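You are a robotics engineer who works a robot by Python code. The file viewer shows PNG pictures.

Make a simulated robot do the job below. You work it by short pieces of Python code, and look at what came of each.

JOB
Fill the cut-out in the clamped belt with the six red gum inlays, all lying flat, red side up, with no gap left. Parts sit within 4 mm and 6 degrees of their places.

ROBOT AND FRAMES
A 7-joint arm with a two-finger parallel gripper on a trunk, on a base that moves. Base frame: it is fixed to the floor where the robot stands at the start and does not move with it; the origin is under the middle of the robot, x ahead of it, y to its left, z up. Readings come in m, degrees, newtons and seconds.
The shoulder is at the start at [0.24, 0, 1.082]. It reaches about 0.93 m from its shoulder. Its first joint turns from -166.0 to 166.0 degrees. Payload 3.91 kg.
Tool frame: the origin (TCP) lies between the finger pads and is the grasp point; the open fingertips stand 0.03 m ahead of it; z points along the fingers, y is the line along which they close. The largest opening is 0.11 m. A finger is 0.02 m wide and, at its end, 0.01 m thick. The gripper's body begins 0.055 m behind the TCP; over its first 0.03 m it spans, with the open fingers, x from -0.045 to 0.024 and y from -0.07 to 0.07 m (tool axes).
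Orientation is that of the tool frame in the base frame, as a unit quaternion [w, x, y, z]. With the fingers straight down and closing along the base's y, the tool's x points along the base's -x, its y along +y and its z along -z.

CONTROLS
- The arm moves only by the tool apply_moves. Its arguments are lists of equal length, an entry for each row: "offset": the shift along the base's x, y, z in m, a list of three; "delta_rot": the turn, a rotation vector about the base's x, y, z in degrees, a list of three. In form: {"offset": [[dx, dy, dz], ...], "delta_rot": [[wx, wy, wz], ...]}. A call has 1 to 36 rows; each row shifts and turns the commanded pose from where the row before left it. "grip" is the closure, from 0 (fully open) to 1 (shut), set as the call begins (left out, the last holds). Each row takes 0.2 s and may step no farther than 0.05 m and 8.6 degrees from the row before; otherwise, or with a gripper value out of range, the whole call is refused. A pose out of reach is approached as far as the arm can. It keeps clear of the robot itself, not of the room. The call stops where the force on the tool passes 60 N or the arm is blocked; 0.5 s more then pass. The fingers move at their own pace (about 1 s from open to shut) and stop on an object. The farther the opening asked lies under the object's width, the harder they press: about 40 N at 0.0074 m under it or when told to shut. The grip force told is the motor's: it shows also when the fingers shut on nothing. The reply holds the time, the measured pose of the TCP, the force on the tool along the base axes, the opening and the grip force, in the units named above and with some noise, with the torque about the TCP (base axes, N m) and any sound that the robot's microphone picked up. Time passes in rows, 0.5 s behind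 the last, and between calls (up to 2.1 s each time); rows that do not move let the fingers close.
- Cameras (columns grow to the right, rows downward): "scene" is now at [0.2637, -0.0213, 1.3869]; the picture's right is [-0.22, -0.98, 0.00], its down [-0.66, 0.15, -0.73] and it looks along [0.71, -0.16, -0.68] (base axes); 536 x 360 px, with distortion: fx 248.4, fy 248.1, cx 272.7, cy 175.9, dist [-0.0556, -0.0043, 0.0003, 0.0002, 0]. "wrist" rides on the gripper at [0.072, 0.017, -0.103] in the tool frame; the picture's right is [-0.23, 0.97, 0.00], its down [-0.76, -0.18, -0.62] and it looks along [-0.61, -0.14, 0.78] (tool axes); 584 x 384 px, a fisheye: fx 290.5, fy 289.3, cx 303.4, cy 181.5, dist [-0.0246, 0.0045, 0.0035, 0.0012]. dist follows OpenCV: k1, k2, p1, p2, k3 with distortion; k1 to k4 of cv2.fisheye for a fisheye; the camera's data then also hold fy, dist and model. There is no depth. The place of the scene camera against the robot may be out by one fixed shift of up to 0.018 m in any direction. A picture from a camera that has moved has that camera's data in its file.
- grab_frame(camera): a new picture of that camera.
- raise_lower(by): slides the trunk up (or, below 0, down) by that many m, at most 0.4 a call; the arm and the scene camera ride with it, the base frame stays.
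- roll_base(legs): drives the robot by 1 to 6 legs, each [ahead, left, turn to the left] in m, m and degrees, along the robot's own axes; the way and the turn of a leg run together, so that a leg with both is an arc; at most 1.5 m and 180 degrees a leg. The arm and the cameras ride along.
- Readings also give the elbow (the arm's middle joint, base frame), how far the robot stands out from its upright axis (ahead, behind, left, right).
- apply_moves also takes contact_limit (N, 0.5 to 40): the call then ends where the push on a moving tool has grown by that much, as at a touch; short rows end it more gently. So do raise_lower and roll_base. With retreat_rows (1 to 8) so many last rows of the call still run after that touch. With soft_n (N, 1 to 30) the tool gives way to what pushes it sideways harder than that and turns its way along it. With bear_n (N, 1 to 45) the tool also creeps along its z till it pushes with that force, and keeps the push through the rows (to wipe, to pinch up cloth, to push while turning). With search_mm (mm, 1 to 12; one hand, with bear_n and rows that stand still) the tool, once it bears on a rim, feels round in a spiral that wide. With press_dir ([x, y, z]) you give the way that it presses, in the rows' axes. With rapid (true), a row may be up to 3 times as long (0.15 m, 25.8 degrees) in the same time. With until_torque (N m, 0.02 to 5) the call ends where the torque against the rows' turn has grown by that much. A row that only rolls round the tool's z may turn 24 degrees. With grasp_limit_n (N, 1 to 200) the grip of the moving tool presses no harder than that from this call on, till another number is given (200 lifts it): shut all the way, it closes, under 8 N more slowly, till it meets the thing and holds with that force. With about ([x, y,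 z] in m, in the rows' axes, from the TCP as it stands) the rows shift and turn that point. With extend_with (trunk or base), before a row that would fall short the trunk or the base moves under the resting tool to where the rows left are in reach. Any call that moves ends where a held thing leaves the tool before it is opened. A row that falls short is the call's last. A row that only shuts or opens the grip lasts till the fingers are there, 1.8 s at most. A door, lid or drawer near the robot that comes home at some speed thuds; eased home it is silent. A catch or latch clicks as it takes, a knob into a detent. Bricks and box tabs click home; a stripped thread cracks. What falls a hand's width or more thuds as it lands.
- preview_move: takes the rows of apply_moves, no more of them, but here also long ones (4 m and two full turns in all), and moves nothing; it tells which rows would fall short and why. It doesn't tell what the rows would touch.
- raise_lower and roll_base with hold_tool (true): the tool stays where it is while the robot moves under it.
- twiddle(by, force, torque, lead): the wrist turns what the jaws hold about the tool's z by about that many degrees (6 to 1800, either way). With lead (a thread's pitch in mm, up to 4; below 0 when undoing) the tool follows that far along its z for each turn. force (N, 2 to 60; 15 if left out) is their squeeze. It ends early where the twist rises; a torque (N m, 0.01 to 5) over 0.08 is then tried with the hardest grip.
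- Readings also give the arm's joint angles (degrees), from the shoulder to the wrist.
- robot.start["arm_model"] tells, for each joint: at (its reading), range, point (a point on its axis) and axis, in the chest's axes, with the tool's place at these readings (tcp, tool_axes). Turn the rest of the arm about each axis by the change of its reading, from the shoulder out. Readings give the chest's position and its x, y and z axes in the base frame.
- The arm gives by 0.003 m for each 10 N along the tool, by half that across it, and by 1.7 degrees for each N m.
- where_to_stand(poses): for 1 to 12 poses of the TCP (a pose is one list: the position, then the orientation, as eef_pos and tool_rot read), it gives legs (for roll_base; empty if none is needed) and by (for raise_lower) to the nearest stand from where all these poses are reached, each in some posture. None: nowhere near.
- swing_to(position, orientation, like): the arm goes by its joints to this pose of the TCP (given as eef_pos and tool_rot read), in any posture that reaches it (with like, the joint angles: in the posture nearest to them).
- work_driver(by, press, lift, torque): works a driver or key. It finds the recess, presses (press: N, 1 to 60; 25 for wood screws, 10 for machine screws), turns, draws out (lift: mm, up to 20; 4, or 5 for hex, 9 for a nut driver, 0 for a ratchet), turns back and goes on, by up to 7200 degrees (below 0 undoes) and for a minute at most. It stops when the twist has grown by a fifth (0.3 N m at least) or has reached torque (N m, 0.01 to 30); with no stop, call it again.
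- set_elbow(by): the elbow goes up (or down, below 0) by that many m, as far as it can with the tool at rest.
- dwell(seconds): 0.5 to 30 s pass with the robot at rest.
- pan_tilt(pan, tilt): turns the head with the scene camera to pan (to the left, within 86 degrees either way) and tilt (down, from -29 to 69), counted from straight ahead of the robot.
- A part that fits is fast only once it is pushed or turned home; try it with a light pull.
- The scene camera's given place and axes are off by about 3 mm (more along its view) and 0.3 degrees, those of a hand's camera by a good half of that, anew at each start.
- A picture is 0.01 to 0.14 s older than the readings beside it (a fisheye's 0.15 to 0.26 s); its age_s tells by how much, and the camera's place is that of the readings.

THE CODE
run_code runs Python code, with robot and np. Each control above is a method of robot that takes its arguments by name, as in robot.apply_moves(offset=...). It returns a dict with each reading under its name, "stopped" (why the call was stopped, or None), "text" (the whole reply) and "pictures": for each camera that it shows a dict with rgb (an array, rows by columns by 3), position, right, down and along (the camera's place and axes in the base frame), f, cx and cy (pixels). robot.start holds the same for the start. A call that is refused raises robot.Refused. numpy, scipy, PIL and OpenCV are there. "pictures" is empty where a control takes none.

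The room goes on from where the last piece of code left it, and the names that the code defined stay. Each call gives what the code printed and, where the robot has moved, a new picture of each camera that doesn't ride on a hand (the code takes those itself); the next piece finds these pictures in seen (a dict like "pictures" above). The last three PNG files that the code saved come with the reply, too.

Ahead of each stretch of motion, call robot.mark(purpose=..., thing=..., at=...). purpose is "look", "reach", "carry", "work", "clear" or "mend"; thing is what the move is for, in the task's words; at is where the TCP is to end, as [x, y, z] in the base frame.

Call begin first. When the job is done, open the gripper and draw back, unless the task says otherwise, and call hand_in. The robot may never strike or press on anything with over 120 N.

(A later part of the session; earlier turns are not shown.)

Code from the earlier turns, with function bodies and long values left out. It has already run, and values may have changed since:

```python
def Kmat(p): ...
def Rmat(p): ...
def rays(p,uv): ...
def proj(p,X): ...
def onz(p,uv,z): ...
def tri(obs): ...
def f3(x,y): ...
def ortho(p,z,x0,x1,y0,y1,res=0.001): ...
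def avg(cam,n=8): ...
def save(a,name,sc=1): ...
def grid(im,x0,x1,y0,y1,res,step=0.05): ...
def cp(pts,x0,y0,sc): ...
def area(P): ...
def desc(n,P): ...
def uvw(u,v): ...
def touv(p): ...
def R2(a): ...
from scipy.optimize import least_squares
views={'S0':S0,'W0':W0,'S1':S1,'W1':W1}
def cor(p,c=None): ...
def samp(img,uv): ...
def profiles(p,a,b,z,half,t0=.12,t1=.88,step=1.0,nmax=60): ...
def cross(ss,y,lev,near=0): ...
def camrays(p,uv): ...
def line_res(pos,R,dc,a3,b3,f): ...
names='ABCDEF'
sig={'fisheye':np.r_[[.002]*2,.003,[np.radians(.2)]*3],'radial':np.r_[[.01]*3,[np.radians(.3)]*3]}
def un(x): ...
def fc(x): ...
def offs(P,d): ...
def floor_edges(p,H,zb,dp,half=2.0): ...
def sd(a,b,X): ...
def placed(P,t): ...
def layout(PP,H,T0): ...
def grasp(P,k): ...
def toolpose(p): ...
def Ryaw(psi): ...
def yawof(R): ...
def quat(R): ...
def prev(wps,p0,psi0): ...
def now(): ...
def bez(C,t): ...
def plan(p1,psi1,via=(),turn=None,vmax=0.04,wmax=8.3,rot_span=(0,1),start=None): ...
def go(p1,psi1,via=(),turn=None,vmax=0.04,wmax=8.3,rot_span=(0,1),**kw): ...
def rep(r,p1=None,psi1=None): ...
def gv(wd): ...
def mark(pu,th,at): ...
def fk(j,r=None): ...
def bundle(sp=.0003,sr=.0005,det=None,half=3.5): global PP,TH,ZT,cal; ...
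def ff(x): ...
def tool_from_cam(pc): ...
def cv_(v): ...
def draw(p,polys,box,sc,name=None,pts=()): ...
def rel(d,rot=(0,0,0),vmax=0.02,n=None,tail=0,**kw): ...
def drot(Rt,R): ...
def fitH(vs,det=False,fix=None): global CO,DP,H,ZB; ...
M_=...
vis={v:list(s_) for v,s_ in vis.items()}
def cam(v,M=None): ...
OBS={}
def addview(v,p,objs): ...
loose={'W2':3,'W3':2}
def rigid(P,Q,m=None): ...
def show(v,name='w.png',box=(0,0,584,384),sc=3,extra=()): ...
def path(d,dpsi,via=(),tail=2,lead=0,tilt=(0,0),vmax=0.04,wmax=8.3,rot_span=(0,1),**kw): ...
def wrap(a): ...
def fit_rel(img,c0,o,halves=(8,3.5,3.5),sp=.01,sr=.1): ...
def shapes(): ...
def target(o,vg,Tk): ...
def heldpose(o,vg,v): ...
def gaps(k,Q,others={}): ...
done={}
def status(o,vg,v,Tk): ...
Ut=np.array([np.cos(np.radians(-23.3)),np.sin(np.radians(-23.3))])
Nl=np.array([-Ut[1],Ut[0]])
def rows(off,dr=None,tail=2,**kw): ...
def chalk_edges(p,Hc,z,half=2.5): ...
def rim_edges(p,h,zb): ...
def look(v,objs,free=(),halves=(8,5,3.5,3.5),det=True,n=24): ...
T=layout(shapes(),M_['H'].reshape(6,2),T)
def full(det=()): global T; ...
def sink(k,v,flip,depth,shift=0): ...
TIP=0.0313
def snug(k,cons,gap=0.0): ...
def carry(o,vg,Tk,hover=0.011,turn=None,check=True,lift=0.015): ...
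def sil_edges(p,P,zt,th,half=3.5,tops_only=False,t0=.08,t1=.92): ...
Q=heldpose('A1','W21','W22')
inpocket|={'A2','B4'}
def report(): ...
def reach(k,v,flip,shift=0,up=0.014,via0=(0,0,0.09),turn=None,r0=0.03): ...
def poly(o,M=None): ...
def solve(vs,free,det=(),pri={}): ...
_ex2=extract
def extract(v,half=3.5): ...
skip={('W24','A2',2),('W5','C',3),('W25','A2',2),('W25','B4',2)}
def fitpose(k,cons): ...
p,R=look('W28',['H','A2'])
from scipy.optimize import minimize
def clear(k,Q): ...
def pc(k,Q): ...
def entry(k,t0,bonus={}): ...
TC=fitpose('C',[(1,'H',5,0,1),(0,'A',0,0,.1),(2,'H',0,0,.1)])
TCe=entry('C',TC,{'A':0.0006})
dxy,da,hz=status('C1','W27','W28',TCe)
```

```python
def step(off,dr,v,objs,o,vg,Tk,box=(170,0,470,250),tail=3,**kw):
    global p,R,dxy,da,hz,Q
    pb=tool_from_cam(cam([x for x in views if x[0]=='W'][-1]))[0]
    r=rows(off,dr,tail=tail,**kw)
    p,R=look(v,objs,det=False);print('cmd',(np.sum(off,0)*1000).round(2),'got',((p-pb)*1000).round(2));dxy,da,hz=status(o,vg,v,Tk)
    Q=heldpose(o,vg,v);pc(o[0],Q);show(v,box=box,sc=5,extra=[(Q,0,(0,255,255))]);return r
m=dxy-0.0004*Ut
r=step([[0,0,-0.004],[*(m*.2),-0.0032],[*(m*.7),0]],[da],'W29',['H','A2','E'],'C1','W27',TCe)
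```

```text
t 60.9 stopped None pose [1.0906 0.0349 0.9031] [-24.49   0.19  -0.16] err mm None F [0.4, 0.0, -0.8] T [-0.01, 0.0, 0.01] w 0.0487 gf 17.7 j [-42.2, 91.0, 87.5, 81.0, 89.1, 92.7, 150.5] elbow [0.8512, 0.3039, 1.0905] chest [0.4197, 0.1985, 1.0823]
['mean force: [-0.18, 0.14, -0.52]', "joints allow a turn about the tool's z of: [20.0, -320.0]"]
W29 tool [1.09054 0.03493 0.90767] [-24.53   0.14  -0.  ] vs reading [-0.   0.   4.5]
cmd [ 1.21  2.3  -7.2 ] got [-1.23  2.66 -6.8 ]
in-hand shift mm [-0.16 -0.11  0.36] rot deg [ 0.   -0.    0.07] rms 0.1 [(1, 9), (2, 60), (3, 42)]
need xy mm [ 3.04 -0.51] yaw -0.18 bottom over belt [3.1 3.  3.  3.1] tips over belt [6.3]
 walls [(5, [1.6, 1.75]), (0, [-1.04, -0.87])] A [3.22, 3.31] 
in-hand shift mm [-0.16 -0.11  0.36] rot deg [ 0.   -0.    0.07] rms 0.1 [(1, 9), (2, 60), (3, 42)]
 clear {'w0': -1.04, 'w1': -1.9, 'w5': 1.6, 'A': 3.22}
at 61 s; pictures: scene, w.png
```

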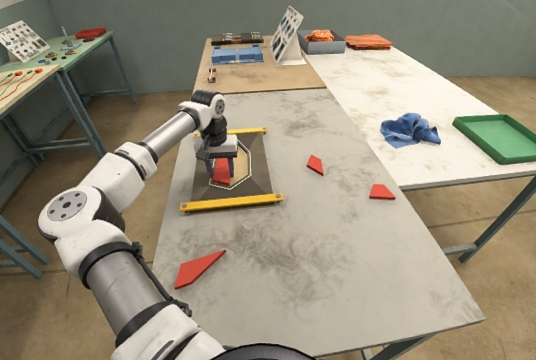

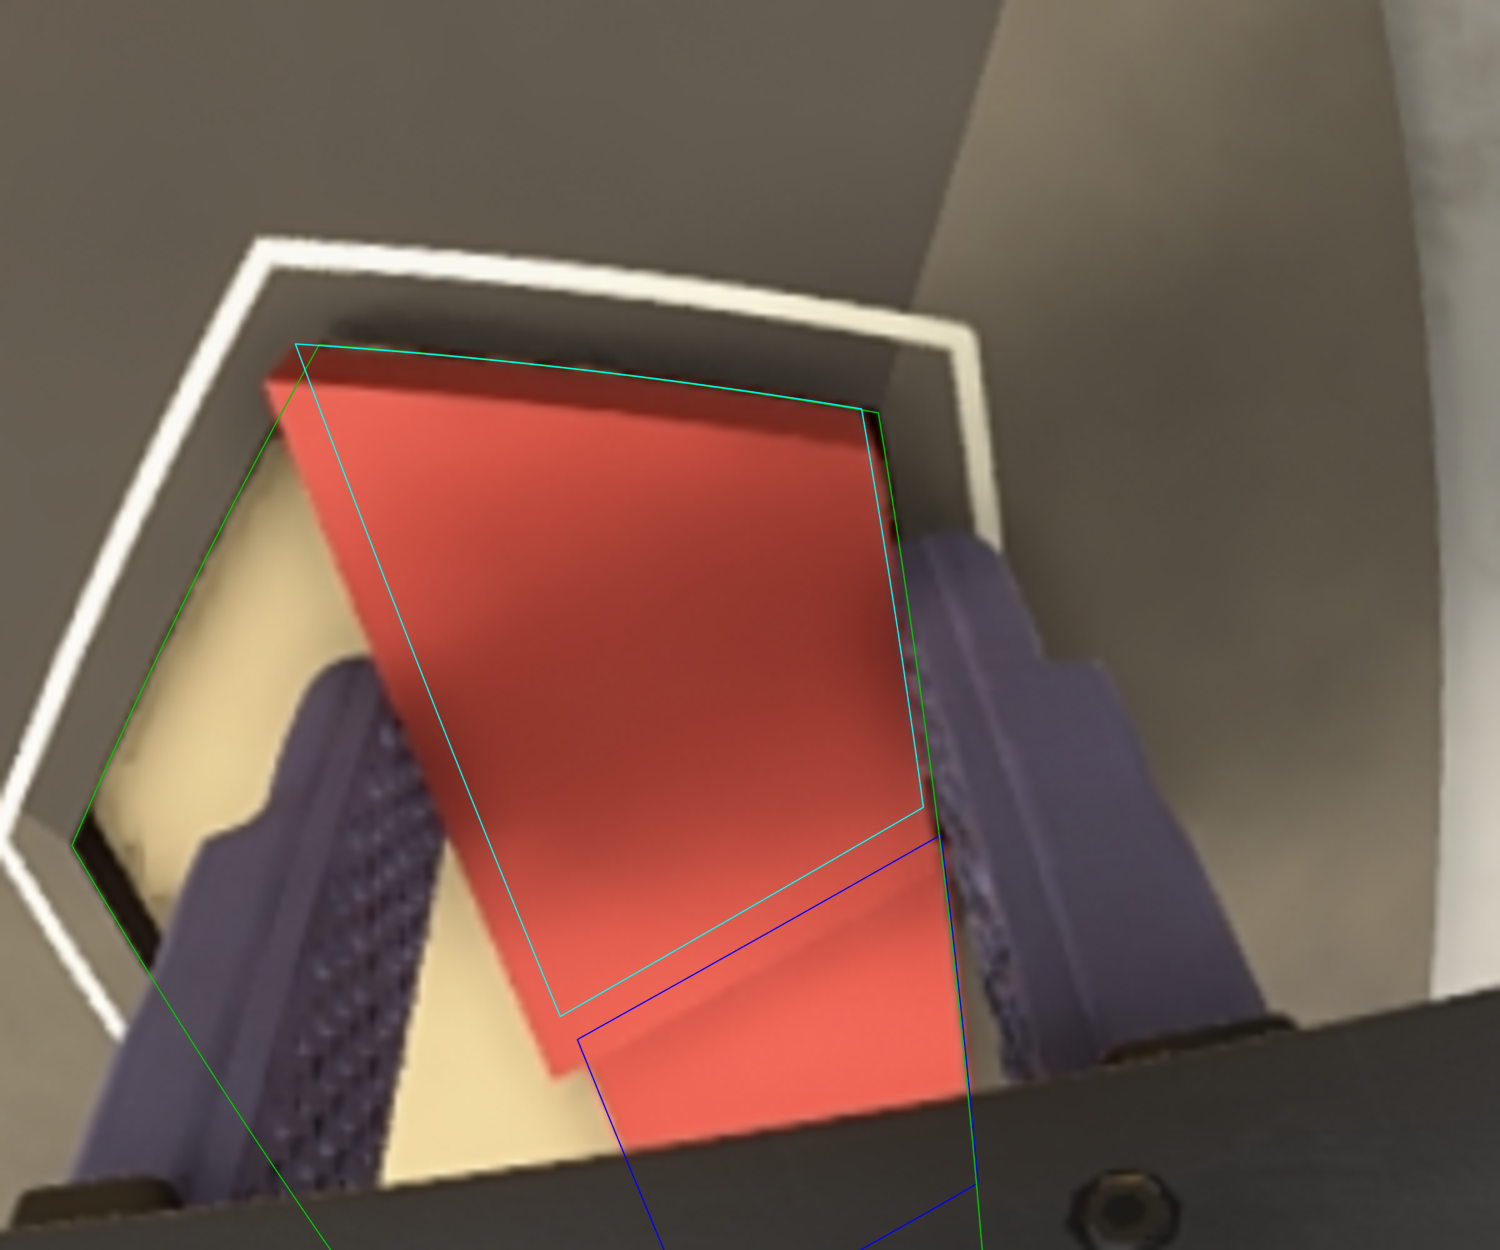

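```python
r=step([[*(dxy*.5),-0.0012],[*(dxy*.5+[0.0006,0]),-0.0005]],[da],'W30',['H','A2','E'],'C1','W27',TCe)
```

```text
t 62.0 stopped None pose [1.0946 0.0348 0.9   ] [-24.91   0.19  -0.09] err mm None F [0.1, -0.2, -0.2] T [0.0, 0.02, 0.0] w 0.0487 gf 18.1 j [-41.7, 90.9, 87.7, 80.0, 89.2, 92.6, 151.5] elbow [0.8531, 0.2994, 1.088] chest [0.4197, 0.1985, 1.0823]
['mean force: [-0.12, 0.05, -0.34]', "joints allow a turn about the tool's z of: [20.0, -320.0]"]
W30 tool [1.09406 0.03419 0.90558] [-25.04   0.14   0.01] vs reading [-0.6 -0.6  5.6]
cmd [ 3.64 -0.51 -1.7 ] got [ 3.52 -0.73 -2.09]
in-hand shift mm [-0.16 -0.11  0.35] rot deg [ 0.06 -0.01  0.09] rms 0.13 [(1, 9), (2, 4), (2, 60), (3, 42)]
need xy mm [-0.49  0.22] yaw 0.32 bottom over belt [1.  0.9 0.9 1. ] tips over belt [4.2]
 walls [(5, [0.96, 0.7]), (0, [2.08, 1.78])] A [0.03, -0.32] 
in-hand shift mm [-0.16 -0.11  0.35] rot deg [ 0.06 -0.01  0.09] rms 0.13 [(1, 9), (2, 4), (2, 60), (3, 42)]
 clear {'w0': 1.78, 'w1': 1.28, 'w5': 0.7, 'A': -0.32}
at 62 s; pictures: scene, w.png
```

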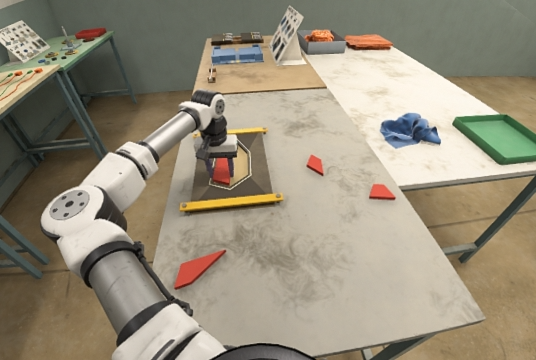

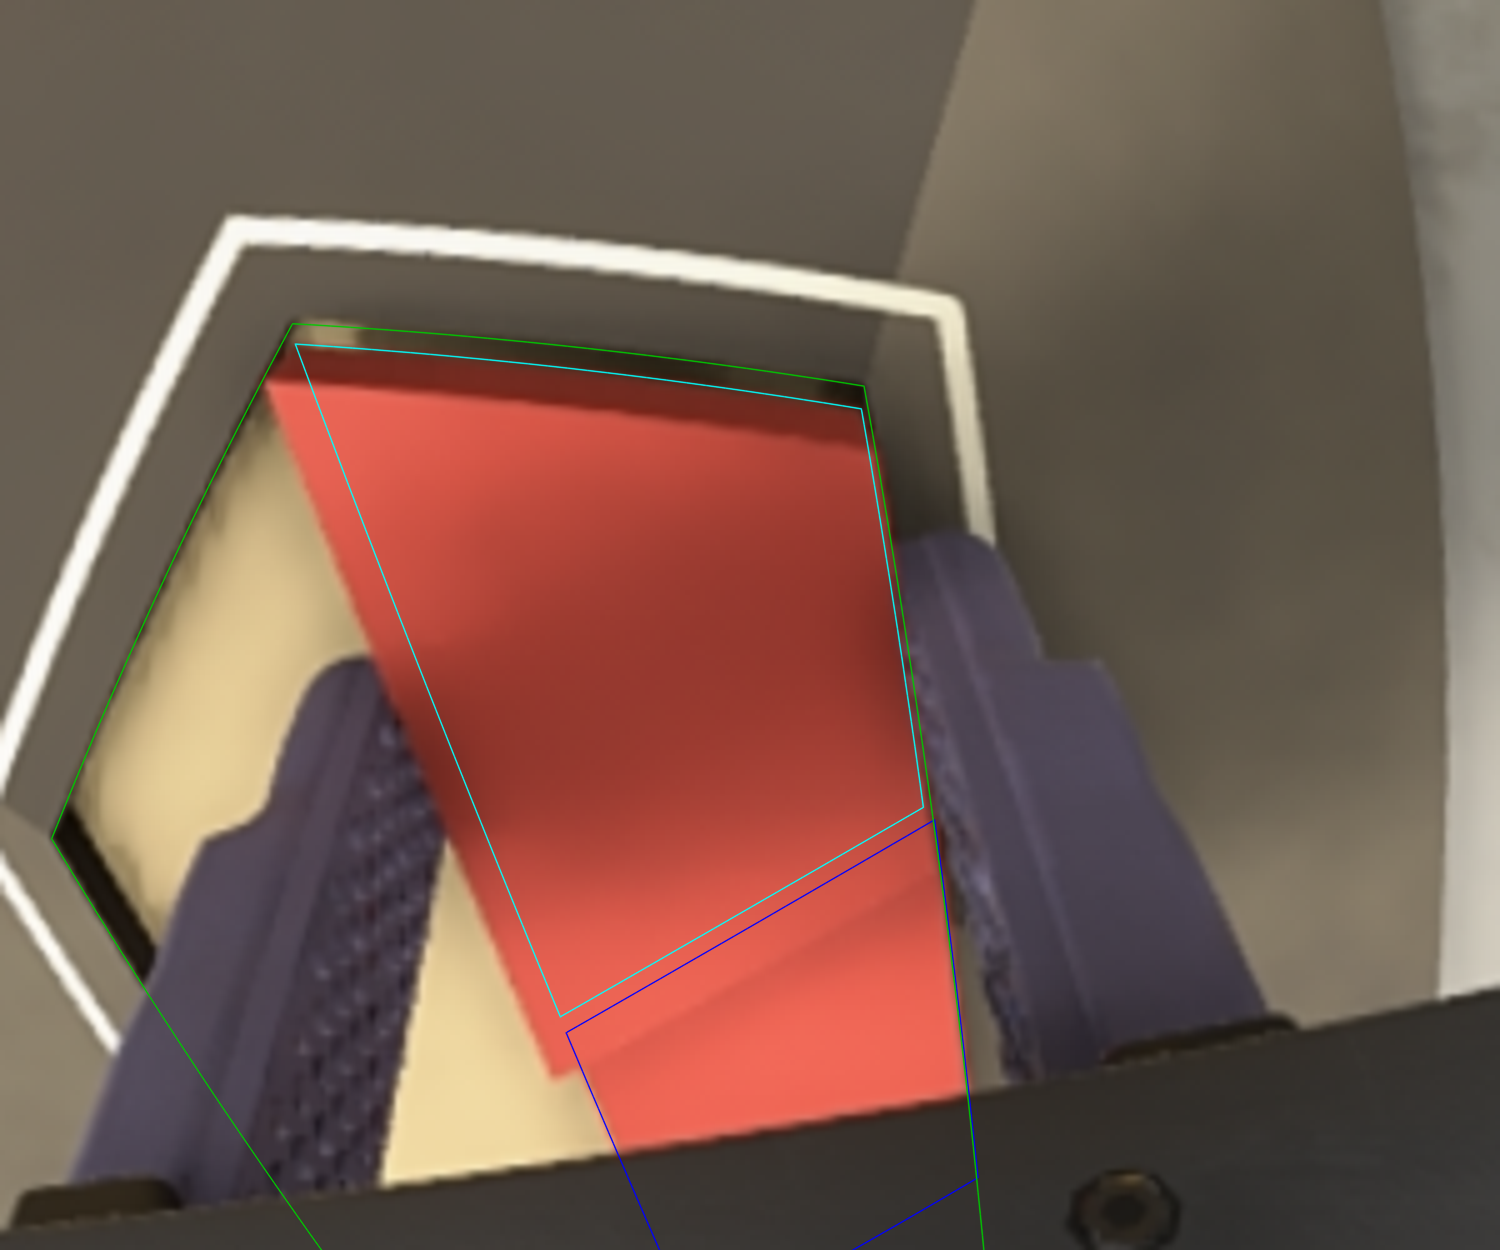

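```python
r=step([[-0.0002,0,-0.0032],[*(0.0015*Nl-0.0005*Ut),0]],[0.15,0.1],'W31',['H','A2','E'],'C1','W27',TC)
```

```text
t 63.1 stopped None pose [1.0946 0.0355 0.8966] [-24.83   0.31  -0.24] err mm None F [-2.2, -2.1, 0.4] T [-0.04, 0.09, 0.0] w 0.0487 gf 17.8 j [-41.9, 90.6, 87.9, 79.9, 89.4, 92.3, 151.7] elbow [0.8499, 0.3049, 1.086] chest [0.4196, 0.1984, 1.0823]
['mean force: [-1.76, -2.05, 0.47]', "joints allow a turn about the tool's z of: [20.0, -320.0]"]
W31 tool [1.09441 0.03509 0.90186] [-25.04   0.17  -0.15] vs reading [-0.1 -0.5  5.3]
cmd [-0.07  1.58 -3.2 ] got [ 0.35  0.89 -3.72]
in-hand shift mm [-0.09 -0.11  0.27] rot deg [-0.06  0.    0.02] rms 0.43 [(1, 9), (2, 18), (2, 60), (3, 41)]
need xy mm [-1.04  0.52] yaw 0.39 bottom over belt [-2.8 -2.9 -2.9 -2.7] tips over belt [0.5]
 walls [(5, [0.18, -0.14]), (0, [1.74, 1.37])] A [-0.18, -0.6] 
in-hand shift mm [-0.09 -0.11  0.27] rot deg [-0.06  0.    0.02] rms 0.43 [(1, 9), (2, 18), (2, 60), (3, 41)]
 clear {'w0': 1.37, 'w1': 1.81, 'w5': -0.14, 'A': -0.6}
at 63 s; pictures: scene, w.png
```

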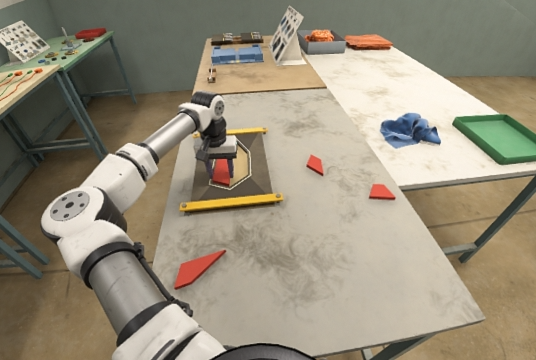

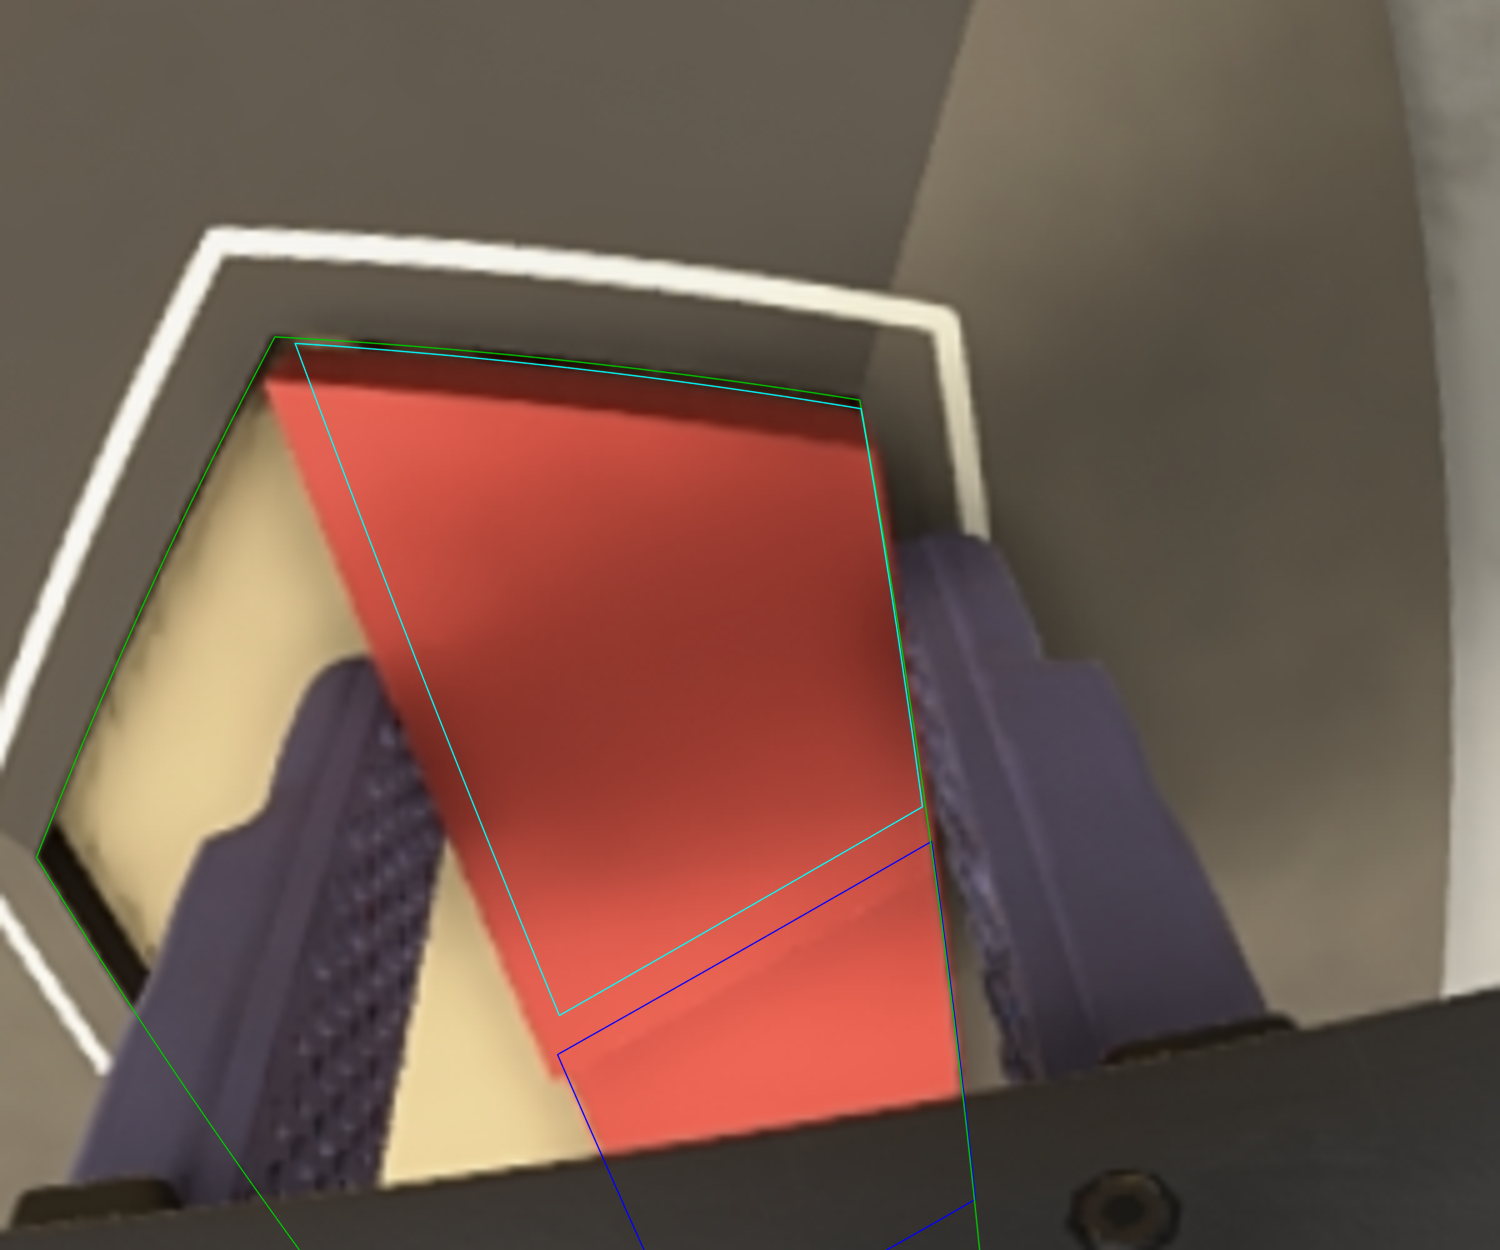

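```python
for v in ('W30','W31'): vis[v]=['H','E'];extract(v)
mark('clear','red gum inlay',now()[0])
r=rows([[-0.0002,-0.0002,0]],tail=3,grip=gv(0.058))
M_['TC2']=rigid(shapes()['C'],Q[:,:2]);M_['TA3']=M_['TA2'].copy();inpocket|={'C2','A3'};skip|={('W32','C2',0),('W32','A3',0)}
p,R=look('W32',['H','E'],det=False);vis['W32']+=['C2','A3']
pri={k:(M_[k].copy(),np.array([.0005,.0005,.01])) for k in('TC2','TA3')}
for hf in (6,3.5,3.5): extract('W32',hf);solve(['W32'],['vW32','TC2','TA3'],pri=pri)
solve(['W32'],['vW32','TC2','TA3'],pri=pri,det=['W32'])
done.update(C='C2');report();show('W32');fit_rel(views['W32'],cam('W32'),'C2');
```

```text
t 64.5 stopped None pose [1.0958 0.0364 0.8961] [-24.7    0.32  -0.12] err mm None F [1.2, -0.4, 0.1] T [0.03, -0.02, -0.01] w 0.0579 gf 0.1 j [-41.9, 90.7, 87.9, 79.9, 89.4, 92.3, 151.6] elbow [0.8528, 0.3048, 1.0885] chest [0.4197, 0.1985, 1.0823]
['mean force: [0.03, 0.03, -0.05]', "joints allow a turn about the tool's z of: [20.0, -320.0]"]
W32 tool [1.09489 0.03635 0.90222] [-24.78   0.18   0.01] vs reading [-1.  -0.   6.2]
W32: c 0 0 90 -0.01 0.08 | c 1 0 90 0.01 0.05 | c 2 0 21 0.17 0.10 | c 5 0 22 0.04 0.07 | E 0 1 44 0.12 0.09 | E 0 0 36 -0.16 0.04 | E 1 0 48 0.06 0.04 | E 2 0 26 0.03 0.06 | E 3 1 30 0.15 0.09 | E 3 0 25 -0.20 0.06 | C2 1 0 60 -0.04 0.08 | C2 2 0 60 0.00 0.09 | C2 3 0 60 -0.05 0.08 | A3 1 0 9 0.10 0.06 | A3 3 0 34 0.02 0.06 | f 2 0 11 -0.09 0.57 | f 3 0 9 -0.68 1.33 | f 4 0 7 -0.70 1.38 | 
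vW32 [-0.68 -0.21 -0.31 -1.88  1.3   0.31] sd [0.07 0.12 0.05 0.81 0.41 0.33]
TC2 [ 1095.54    34.5  -2227.76] sd [0.04 0.03 0.91]
TA3 [1155.5     7.46 1273.82] sd [0.45 0.22 3.01]
cost 57.2317919831546 710
B proud 4.67 walls [(4, [-0.34, -0.0]), (5, [-0.35, -0.23])] A [-0.04, 0.11] 
A proud 4.67 walls [(5, [0.1, 0.14])] B [0.11, -0.04] C [-0.38, -0.25] 
C proud 4.67 walls [(5, [-0.14, -0.19]), (0, [1.36, 1.29])] A [-0.25, -0.38] 
in-hand shift mm [ 0.54 -0.2  -0.75] rot deg [-2.26 -1.32  0.14] rms 0.26 [(1, 60), (2, 46), (2, 60), (3, 60)]
at 65 s; pictures: scene, w.png
```

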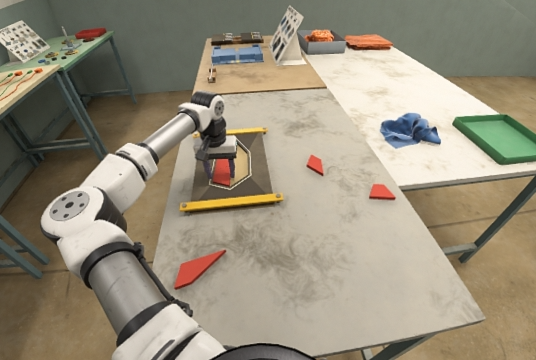

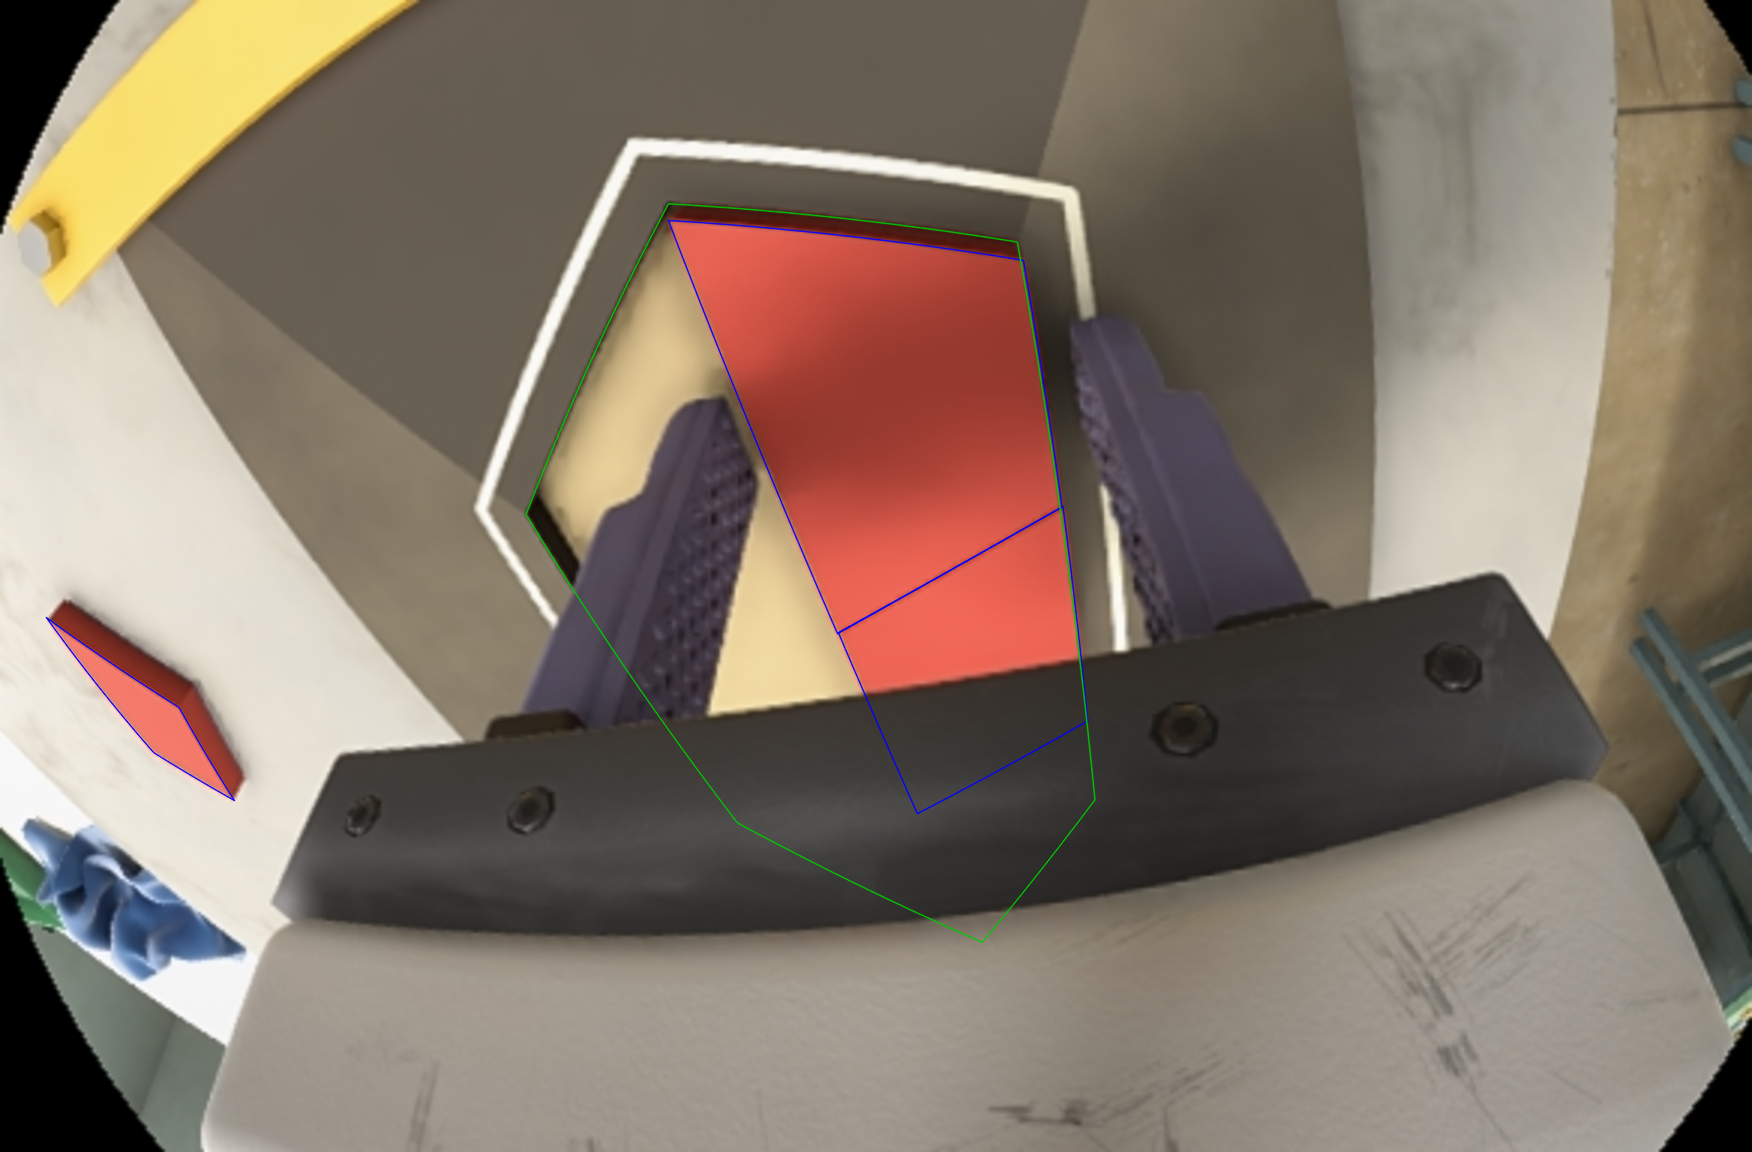

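```python
skip|={('W32','f',3),('W32','f',4)};extract('W32')
r=reach('F','W32',0,shift=-0.005)
p,R=look('W33',['F'],det=True);show('W33');d,da=sink('F','W33',0,0.0085,-0.005);print(grasp(poly('F')[0],'F'))
addview('S33',avg('scene'),['D','E','H'])
```

```text
reach [-0.25255173  0.17006841  0.00153666] 108.25841927323808
t 68.4 stopped None pose [0.8422 0.2061 0.8998] [83.5   0.14 -0.26] err mm [-1.1 -0.4  2.2] F [0.7, -0.5, -0.1] T [0.03, -0.03, 0.05] w 0.0688 gf 0.1 j [-89.7, 92.3, 86.9, 136.8, 85.9, 90.2, 34.2] elbow [0.6447, 0.5107, 1.0989] chest [0.4197, 0.1985, 1.0824]
['mean force: [0.12, 0.12, -0.4]', "joints allow a turn about the tool's z of: [130.0, -200.0]"]
W33: F 0 0 55 0.20 0.40 | F 1 0 60 -0.04 0.09 | F 2 0 45 0.19 0.15 | F 3 1 49 -0.04 0.19 | F 3 0 50 -0.21 0.15 | 
vW33 [-0.91  0.12  1.3  -0.31 -3.23  8.76] sd [0.34 0.4  0.14 2.47 2.01 1.15]
cost 55.9669739694005 281
W33 tool [0.84362 0.20595 0.9049 ] [82.88  0.44 -0.23] vs reading [ 1.4 -0.1  5.1]
to go [ -1.28   0.49 -15.54] 0.6
(array([0.84290781, 0.21140586]), np.float64(83.47540656703475), np.float64(0.049964302218786456), np.float64(0.014244153622265887))
at 68 s; pictures: scene, w.png
```

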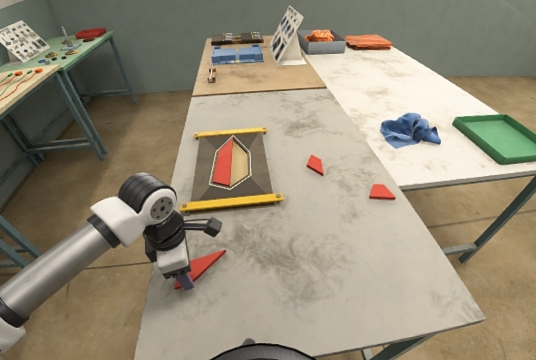

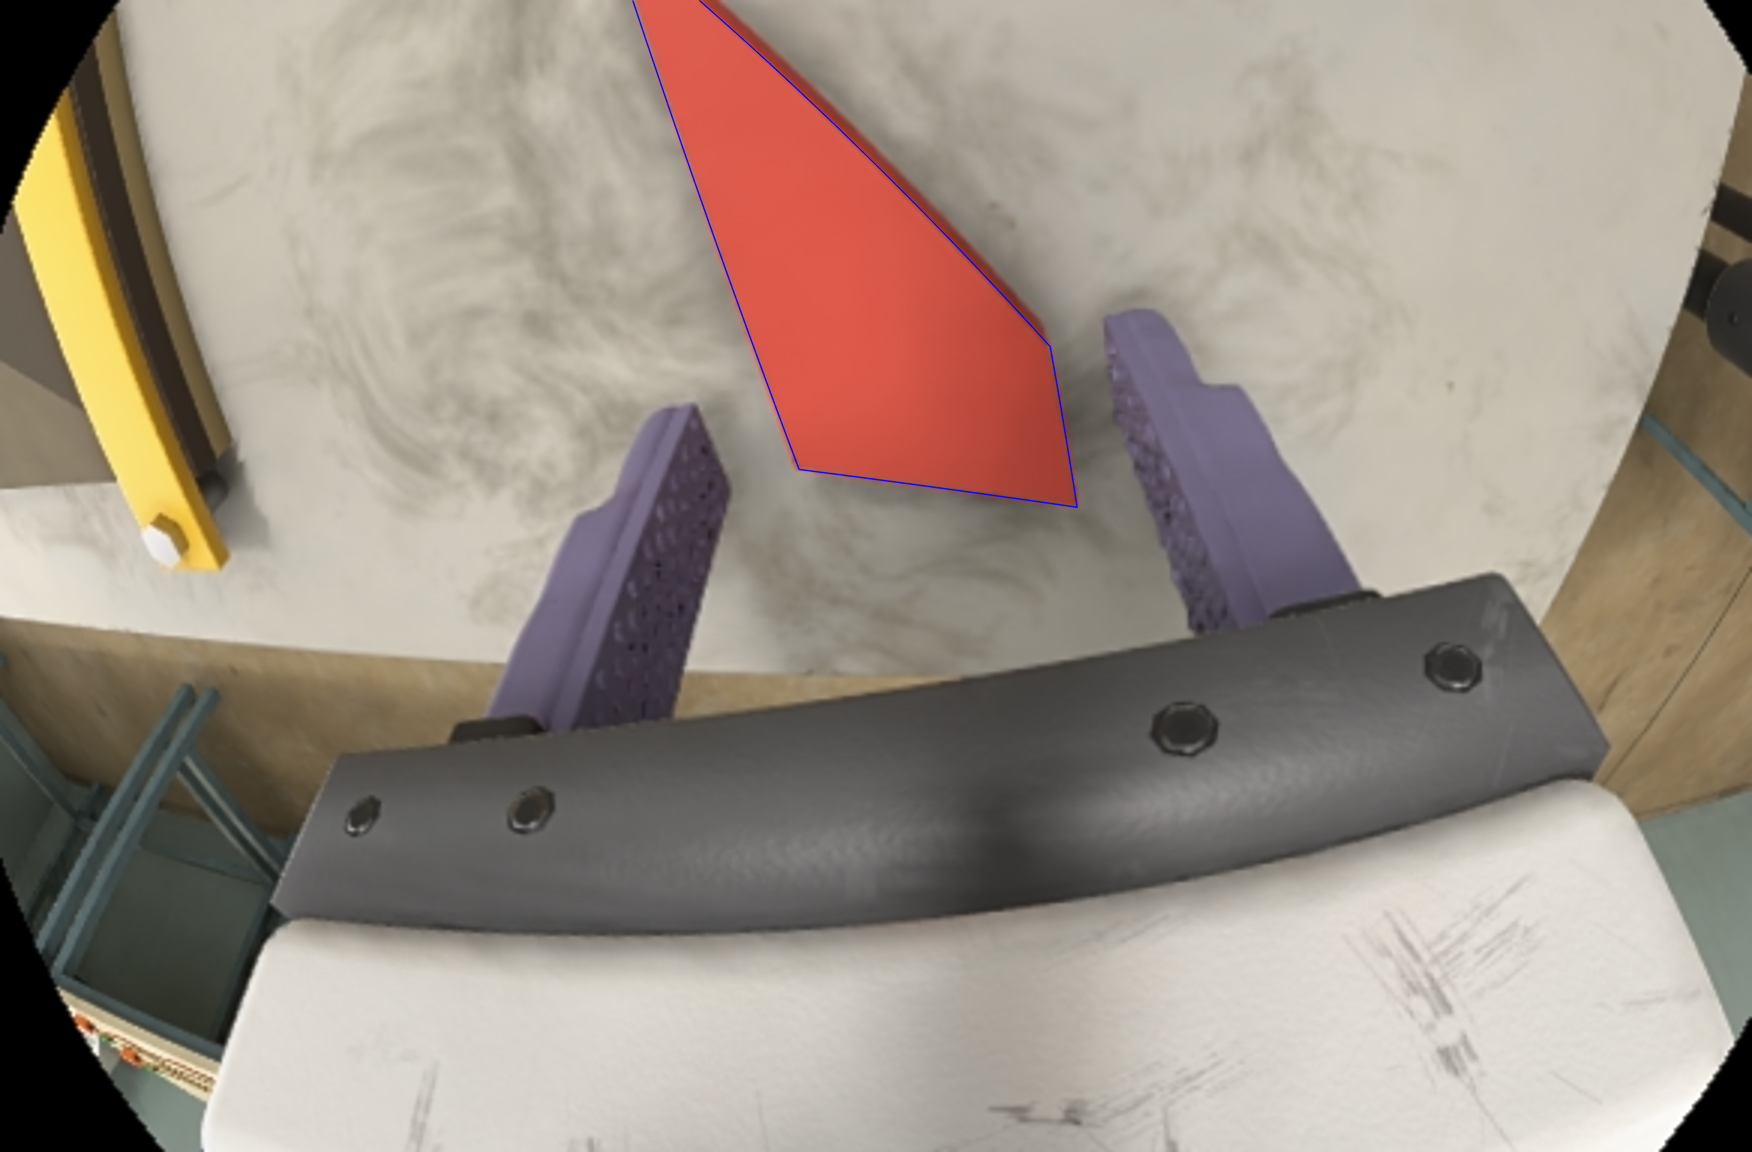

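```python
vis['S33']+=['F']
for hf in (5,3.5): extract('S33',hf);solve(['S33'],['vS33'])
full(['W33']);desc('F',shapes()['F'])
d,da=sink('F','W33',0,0.0087,-0.005);pb=tool_from_cam(cam('W33'))[0]
d=d*[.7,.7,1]+[0,0,0.0025]
r=rel(d,[0,0,da*.7],vmax=.012,tail=2)
p,R=look('W34',['F'],det=False);print('cmd',d*1000,'got',(p-pb)*1000);d,da=sink('F','W34',0,0.0087,-0.005);pb=p
r=rows([d],[da],tail=6,grip=1.0,grasp_limit_n=20)
M_['TF1']=np.r_[shapes()['F'].mean(0),0.];p,R=look('W35',['F1'],['TF1']);show('W35');print('cmd',d*1000,'got',(p-pb)*1000,'depth',M_['ZT']-p[2]+TIP,grasp(poly('F1')[0],'F'))
```

```text
W33: F 0 0 55 -0.01 0.07 | F 1 0 60 -0.00 0.08 | F 2 0 45 0.00 0.08 | F 3 1 49 0.04 0.09 | F 3 0 50 -0.09 0.05 | 
calW [ 0.92  2.23  0.03  1.29 -0.85  0.43] sd [0.3  1.49 1.89 0.71 0.89 0.99]
calS [-7.62  2.05 -3.03 -3.56 -0.76  4.54] sd [0.87 1.87 1.8  1.06 1.28 1.08]
ZT [867.12] sd [2.41]
TH [12.] sd [0.03]
H [1082.51   68.01 1043.23   29.67 1066.87  -38.3  1168.03  -79.6  1271.12  -68.64 1217.58    3.67] sd [0.32 0.32 0.29 0.29 0.29 0.29 0.35 0.34 0.43 0.41 0.38 0.38]
ZB [870.65] sd [2.4]
CO [9.31] sd [0.04]
bias [24.28 56.43 26.77 43.45] sd [14.15 46.51 13.31 39.33]
BV [ 0.14 -0.14] sd [0.03 0.02]
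PR [4.66] sd [0.08]
vW33 [-0.22 -0.43  1.06 -1.92 -3.04  1.49] sd [0.59 0.59 0.5  2.53 2.41 1.9 ]
cost 985.3990818979715 18056
gaps wall/join mm [0.38074117 0.4678067 ] rms 0.09 max 0.2
{'ZT': array([0.86712]), 'TH': array([0.012]), 'ZB': array([0.87065]), 'CO': array([0.00931])} proud {'B': np.float64(4.66), 'A': np.float64(4.66), 'C': np.float64(4.66)}
B walls [(4, [-0.37, -0.01]), (5, [-0.37, -0.24])] A [-0.02, 0.17] 
A walls [(5, [0.1, 0.13])] B [0.17, -0.02] C [-0.24, -0.15] 
C walls [(5, [-0.1, -0.15]), (0, [1.38, 1.3])] A [-0.15, -0.24] 
F c [0.8406 0.1942] area 3493 L [103.9  54.9  34.9 102.9] dir [ 83.3 151.1 -95.7 -67.4] ang [ 29.2 112.2  66.9 151.7]
to go [ -0.87   0.56 -15.58] 0.57
t 69.5 stopped None pose [0.8406 0.2061 0.8846] [84.12  0.01 -0.31] err mm [-1.  -0.4 -2.1] F [0.4, -0.7, -0.1] T [0.0, 0.02, -0.01] w 0.0688 gf 0.1 j [-89.8, 91.5, 89.1, 137.0, 88.0, 89.3, 33.7] elbow [0.646, 0.5088, 1.0917] chest [0.4197, 0.1985, 1.0824]
['mean force: [0.1, -0.1, -0.02]', "joints allow a turn about the tool's z of: [130.0, -200.0]"]
W34 tool [0.84236 0.20655 0.89191] [83.72  0.17 -0.17] vs reading [1.8 0.5 7.3]
cmd [ -0.61104068   0.38859959 -13.07861529] got [ -0.6192142    0.75169896 -13.38405371]
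to go [-0.25 -0.2  -2.19] 0.08
t 71.1 stopped None pose [0.841  0.2071 0.8833] [84.02  0.16 -0.23] err mm None F [-0.1, 1.1, 0.5] T [-0.01, -0.01, -0.03] w 0.0497 gf 20.0 j [-89.9, 91.4, 89.5, 137.1, 88.4, 89.1, 33.8] elbow [0.6431, 0.5094, 1.0919] chest [0.4197, 0.1985, 1.0824]
['mean force: [0.18, 0.21, 0.21]', "joints allow a turn about the tool's z of: [130.0, -200.0]"]
W35: F1 0 0 43 0.00 0.07 | F1 1 0 60 0.00 0.09 | F1 2 0 4 -0.04 0.05 | F1 3 1 49 0.04 0.07 | F1 3 0 50 -0.10 0.05 | 
vW35 [-0.   -0.18  0.29 -1.57 -0.52 -0.4 ] sd [1.2  0.95 0.76 2.47 2.49 2.69]
TF1 [839.75 194.3    2.94] sd [1.24 1.26 3.13]
cost 8.561836087978346 228
W35 tool [0.84124 0.20675 0.88956] [83.92  0.24 -0.18] vs reading [ 0.2 -0.4  6.2]
cmd [-0.25370106 -0.19655669 -2.19456158] got [-1.12516384  0.19652242 -2.35116806] depth [0.00885661] (array([0.84178465, 0.21142658]), np.float64(83.9708687935375), np.float64(0.05037957648915898), np.float64(0.013732595043072171))
at 71 s; pictures: scene, w.png
```

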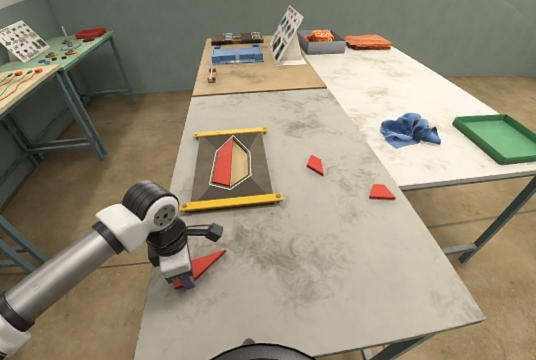

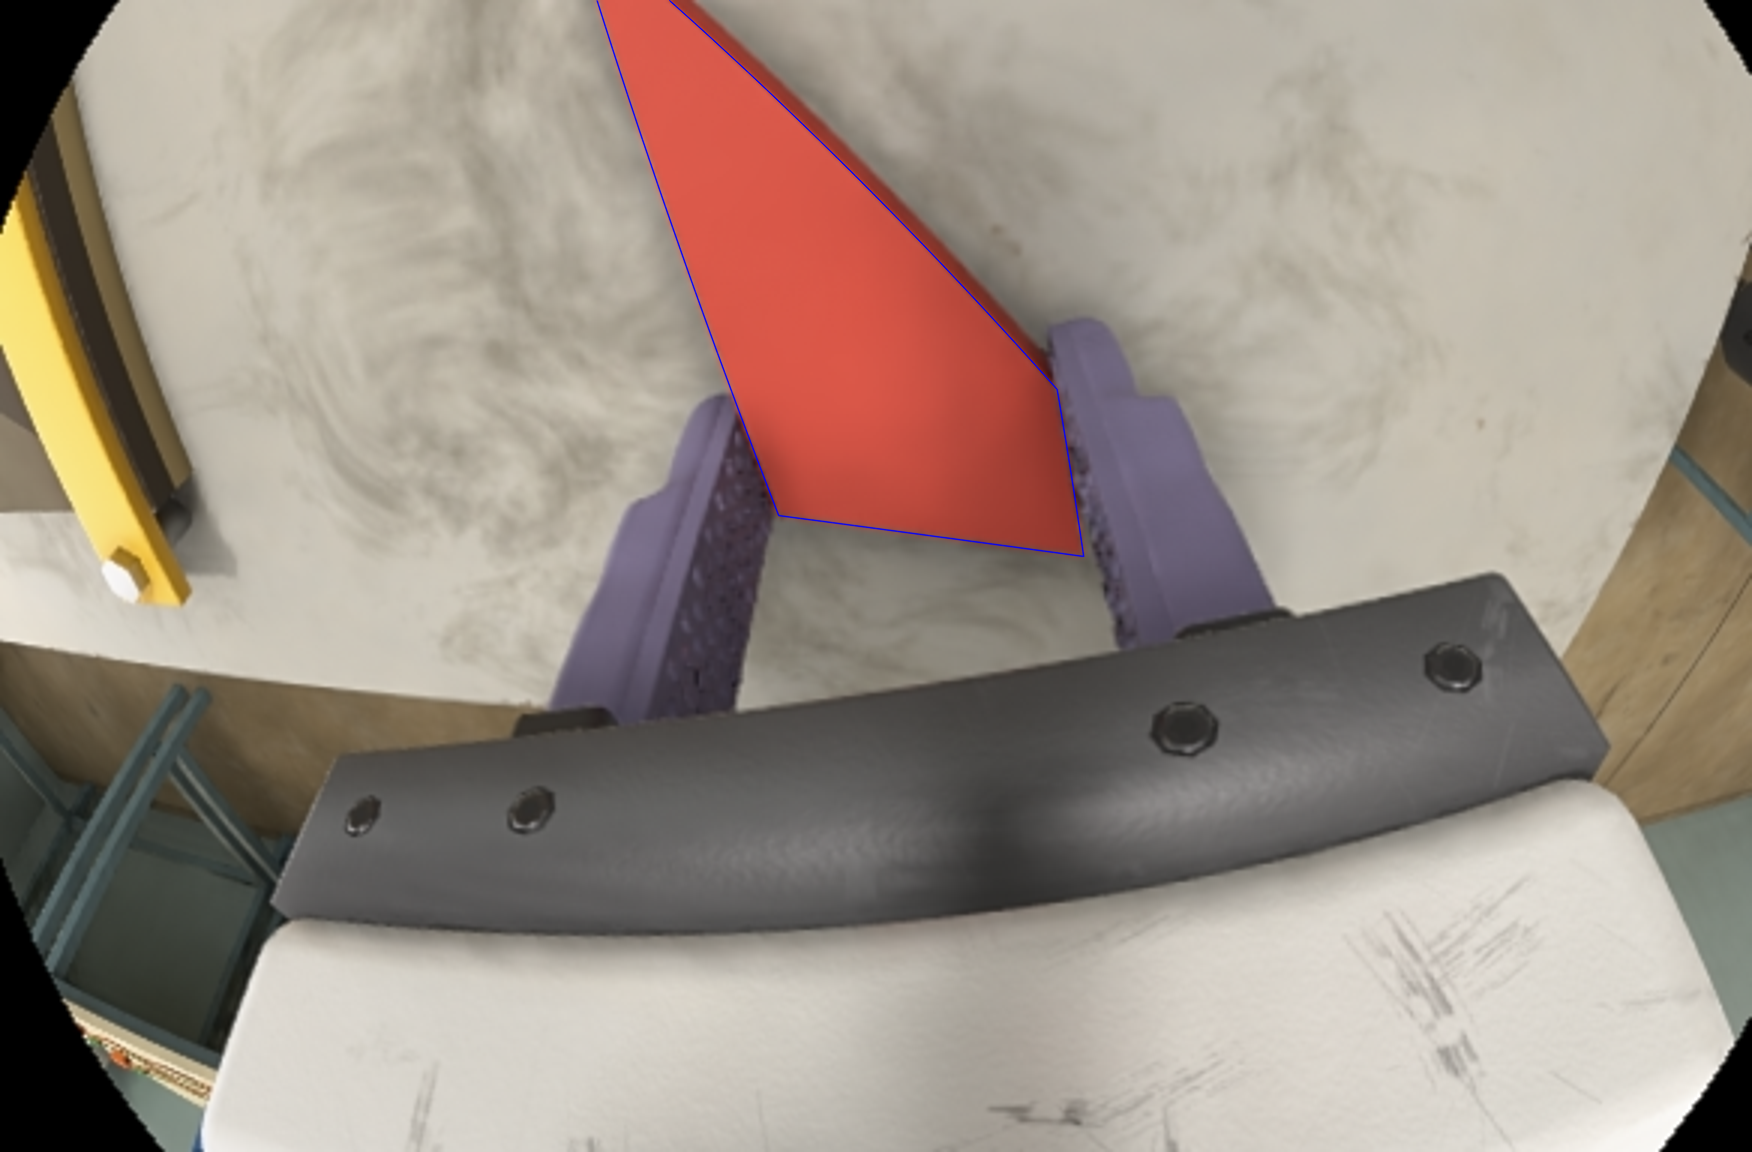

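```python
TF=fitpose('F',[(0,'B',3,0,1),(3,'H',3,0.0015,.1)]);pc('F',placed(shapes()['F'],TF))
r=carry('F1','W35',TF-np.r_[0.0025*Nl,0],check=True,hover=0.012)
skip|={(v,o,i) for v in ['W%d'%n for n in range(36,60)] for o,i in (('A2',2),('B4',2),('A2',0),('C2',0))}
p,R=look('W36',['H','A2','B4','C2']);dxy,da,hz=status('F1','W35','W36',TF);Q=heldpose('F1','W35','W36');pc('F',Q);show('W36',extra=[(Q,0,(0,255,255))]);
fit_rel(views['W35'],cam('W35'),'F1');fit_rel(views['W36'],cam('W35'),'F1');
```

```text
walls [(2, [1.38, 1.35]), (3, [1.49, 1.51])] B [0.0, -0.0] A [-0.33, -0.27] 
 clear {'w2': 1.35, 'w3': 1.49, 'w4': -0.15, 'B': -0.0, 'A': -0.33}
carry [ 0.33341297 -0.26317793  0.02753149] 73.31552846764998
t 71.9 stopped None pose [0.8418 0.2054 0.8975] [84.08  0.19 -0.31] err mm None F [0.4, -0.7, -0.3] T [0.01, 0.02, -0.02] w 0.0497 gf 19.2 j [-89.9, 92.4, 87.0, 136.9, 85.9, 90.0, 33.8] elbow [0.6451, 0.5106, 1.0985] chest [0.4197, 0.1985, 1.0824]
["joints allow a turn about the tool's z of: [130.0, -200.0]"]
in-hand shift mm [ 0.06 -0.16 -0.12] rot deg [ 0.75 -0.57  0.13] rms 0.08 [(0, 43), (1, 60), (3, 50), (3, 50)]
t 75.6 stopped None pose [ 1.179  -0.0574  0.9098] [157.33  -0.35   0.1 ] err mm [ 3.8  0.3 -0.3] F [-0.3, 0.6, 0.5] T [0.01, 0.03, 0.0] w 0.0497 gf 19.1 j [-15.6, 94.6, 95.3, 39.4, 83.3, 90.0, -15.9] elbow [0.8744, 0.1429, 1.1092] chest [0.4194, 0.198, 1.0835]
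['mean force: [0.29, 0.18, -0.1]', "joints allow a turn about the tool's z of: [180.0, -150.0]"]
W36: c 3 0 57 -0.00 0.06 | c 4 0 68 0.10 0.06 | c 5 0 27 0.01 0.03 | A2 1 0 30 -0.02 0.13 | B4 0 0 57 -0.12 0.17 | B4 1 0 45 -0.04 0.12 | 
vW36 [-0.59 -0.2   0.08 -3.15  4.72  3.32] sd [0.29 0.43 0.18 2.04 1.76 1.38]
cost 22.86143955529726 306
W36 tool [ 1.17941 -0.05743  0.91629] [157.26   0.02  -0.21] vs reading [ 0.4 -0.   6.5]
in-hand shift mm [ 0.02 -0.8   0.51] rot deg [ 1.04 -0.13  0.23] rms 0.26 [(1, 54), (2, 6), (3, 49), (3, 42)]
need xy mm [-4.27  3.36] yaw -0.26 bottom over belt [ 9.7 11.9 12.3 11.6] tips over belt [14.3]
 walls [(2, [-0.26, -0.13]), (3, [-2.34, -1.86])] B [1.02, 1.42] A [1.09, 1.16] 
in-hand shift mm [ 0.02 -0.8   0.51] rot deg [ 1.04 -0.13  0.23] rms 0.26 [(1, 54), (2, 6), (3, 49), (3, 42)]
 clear {'w2': -0.26, 'w3': -2.34, 'w4': -1.87, 'B': 1.02, 'A': 1.09}
in-hand shift mm [ 0.08 -0.24 -0.06] rot deg [ 0.98 -0.54  0.18] rms 0.08 [(0, 43), (1, 60), (2, 4), (3, 50), (3, 50)]
in-hand shift mm [ 0.03 -0.92  0.67] rot deg [ 1.02 -0.26  0.23] rms 0.12 [(1, 53), (2, 6), (3, 49), (3, 42)]
at 76 s; pictures: scene, w.png
```

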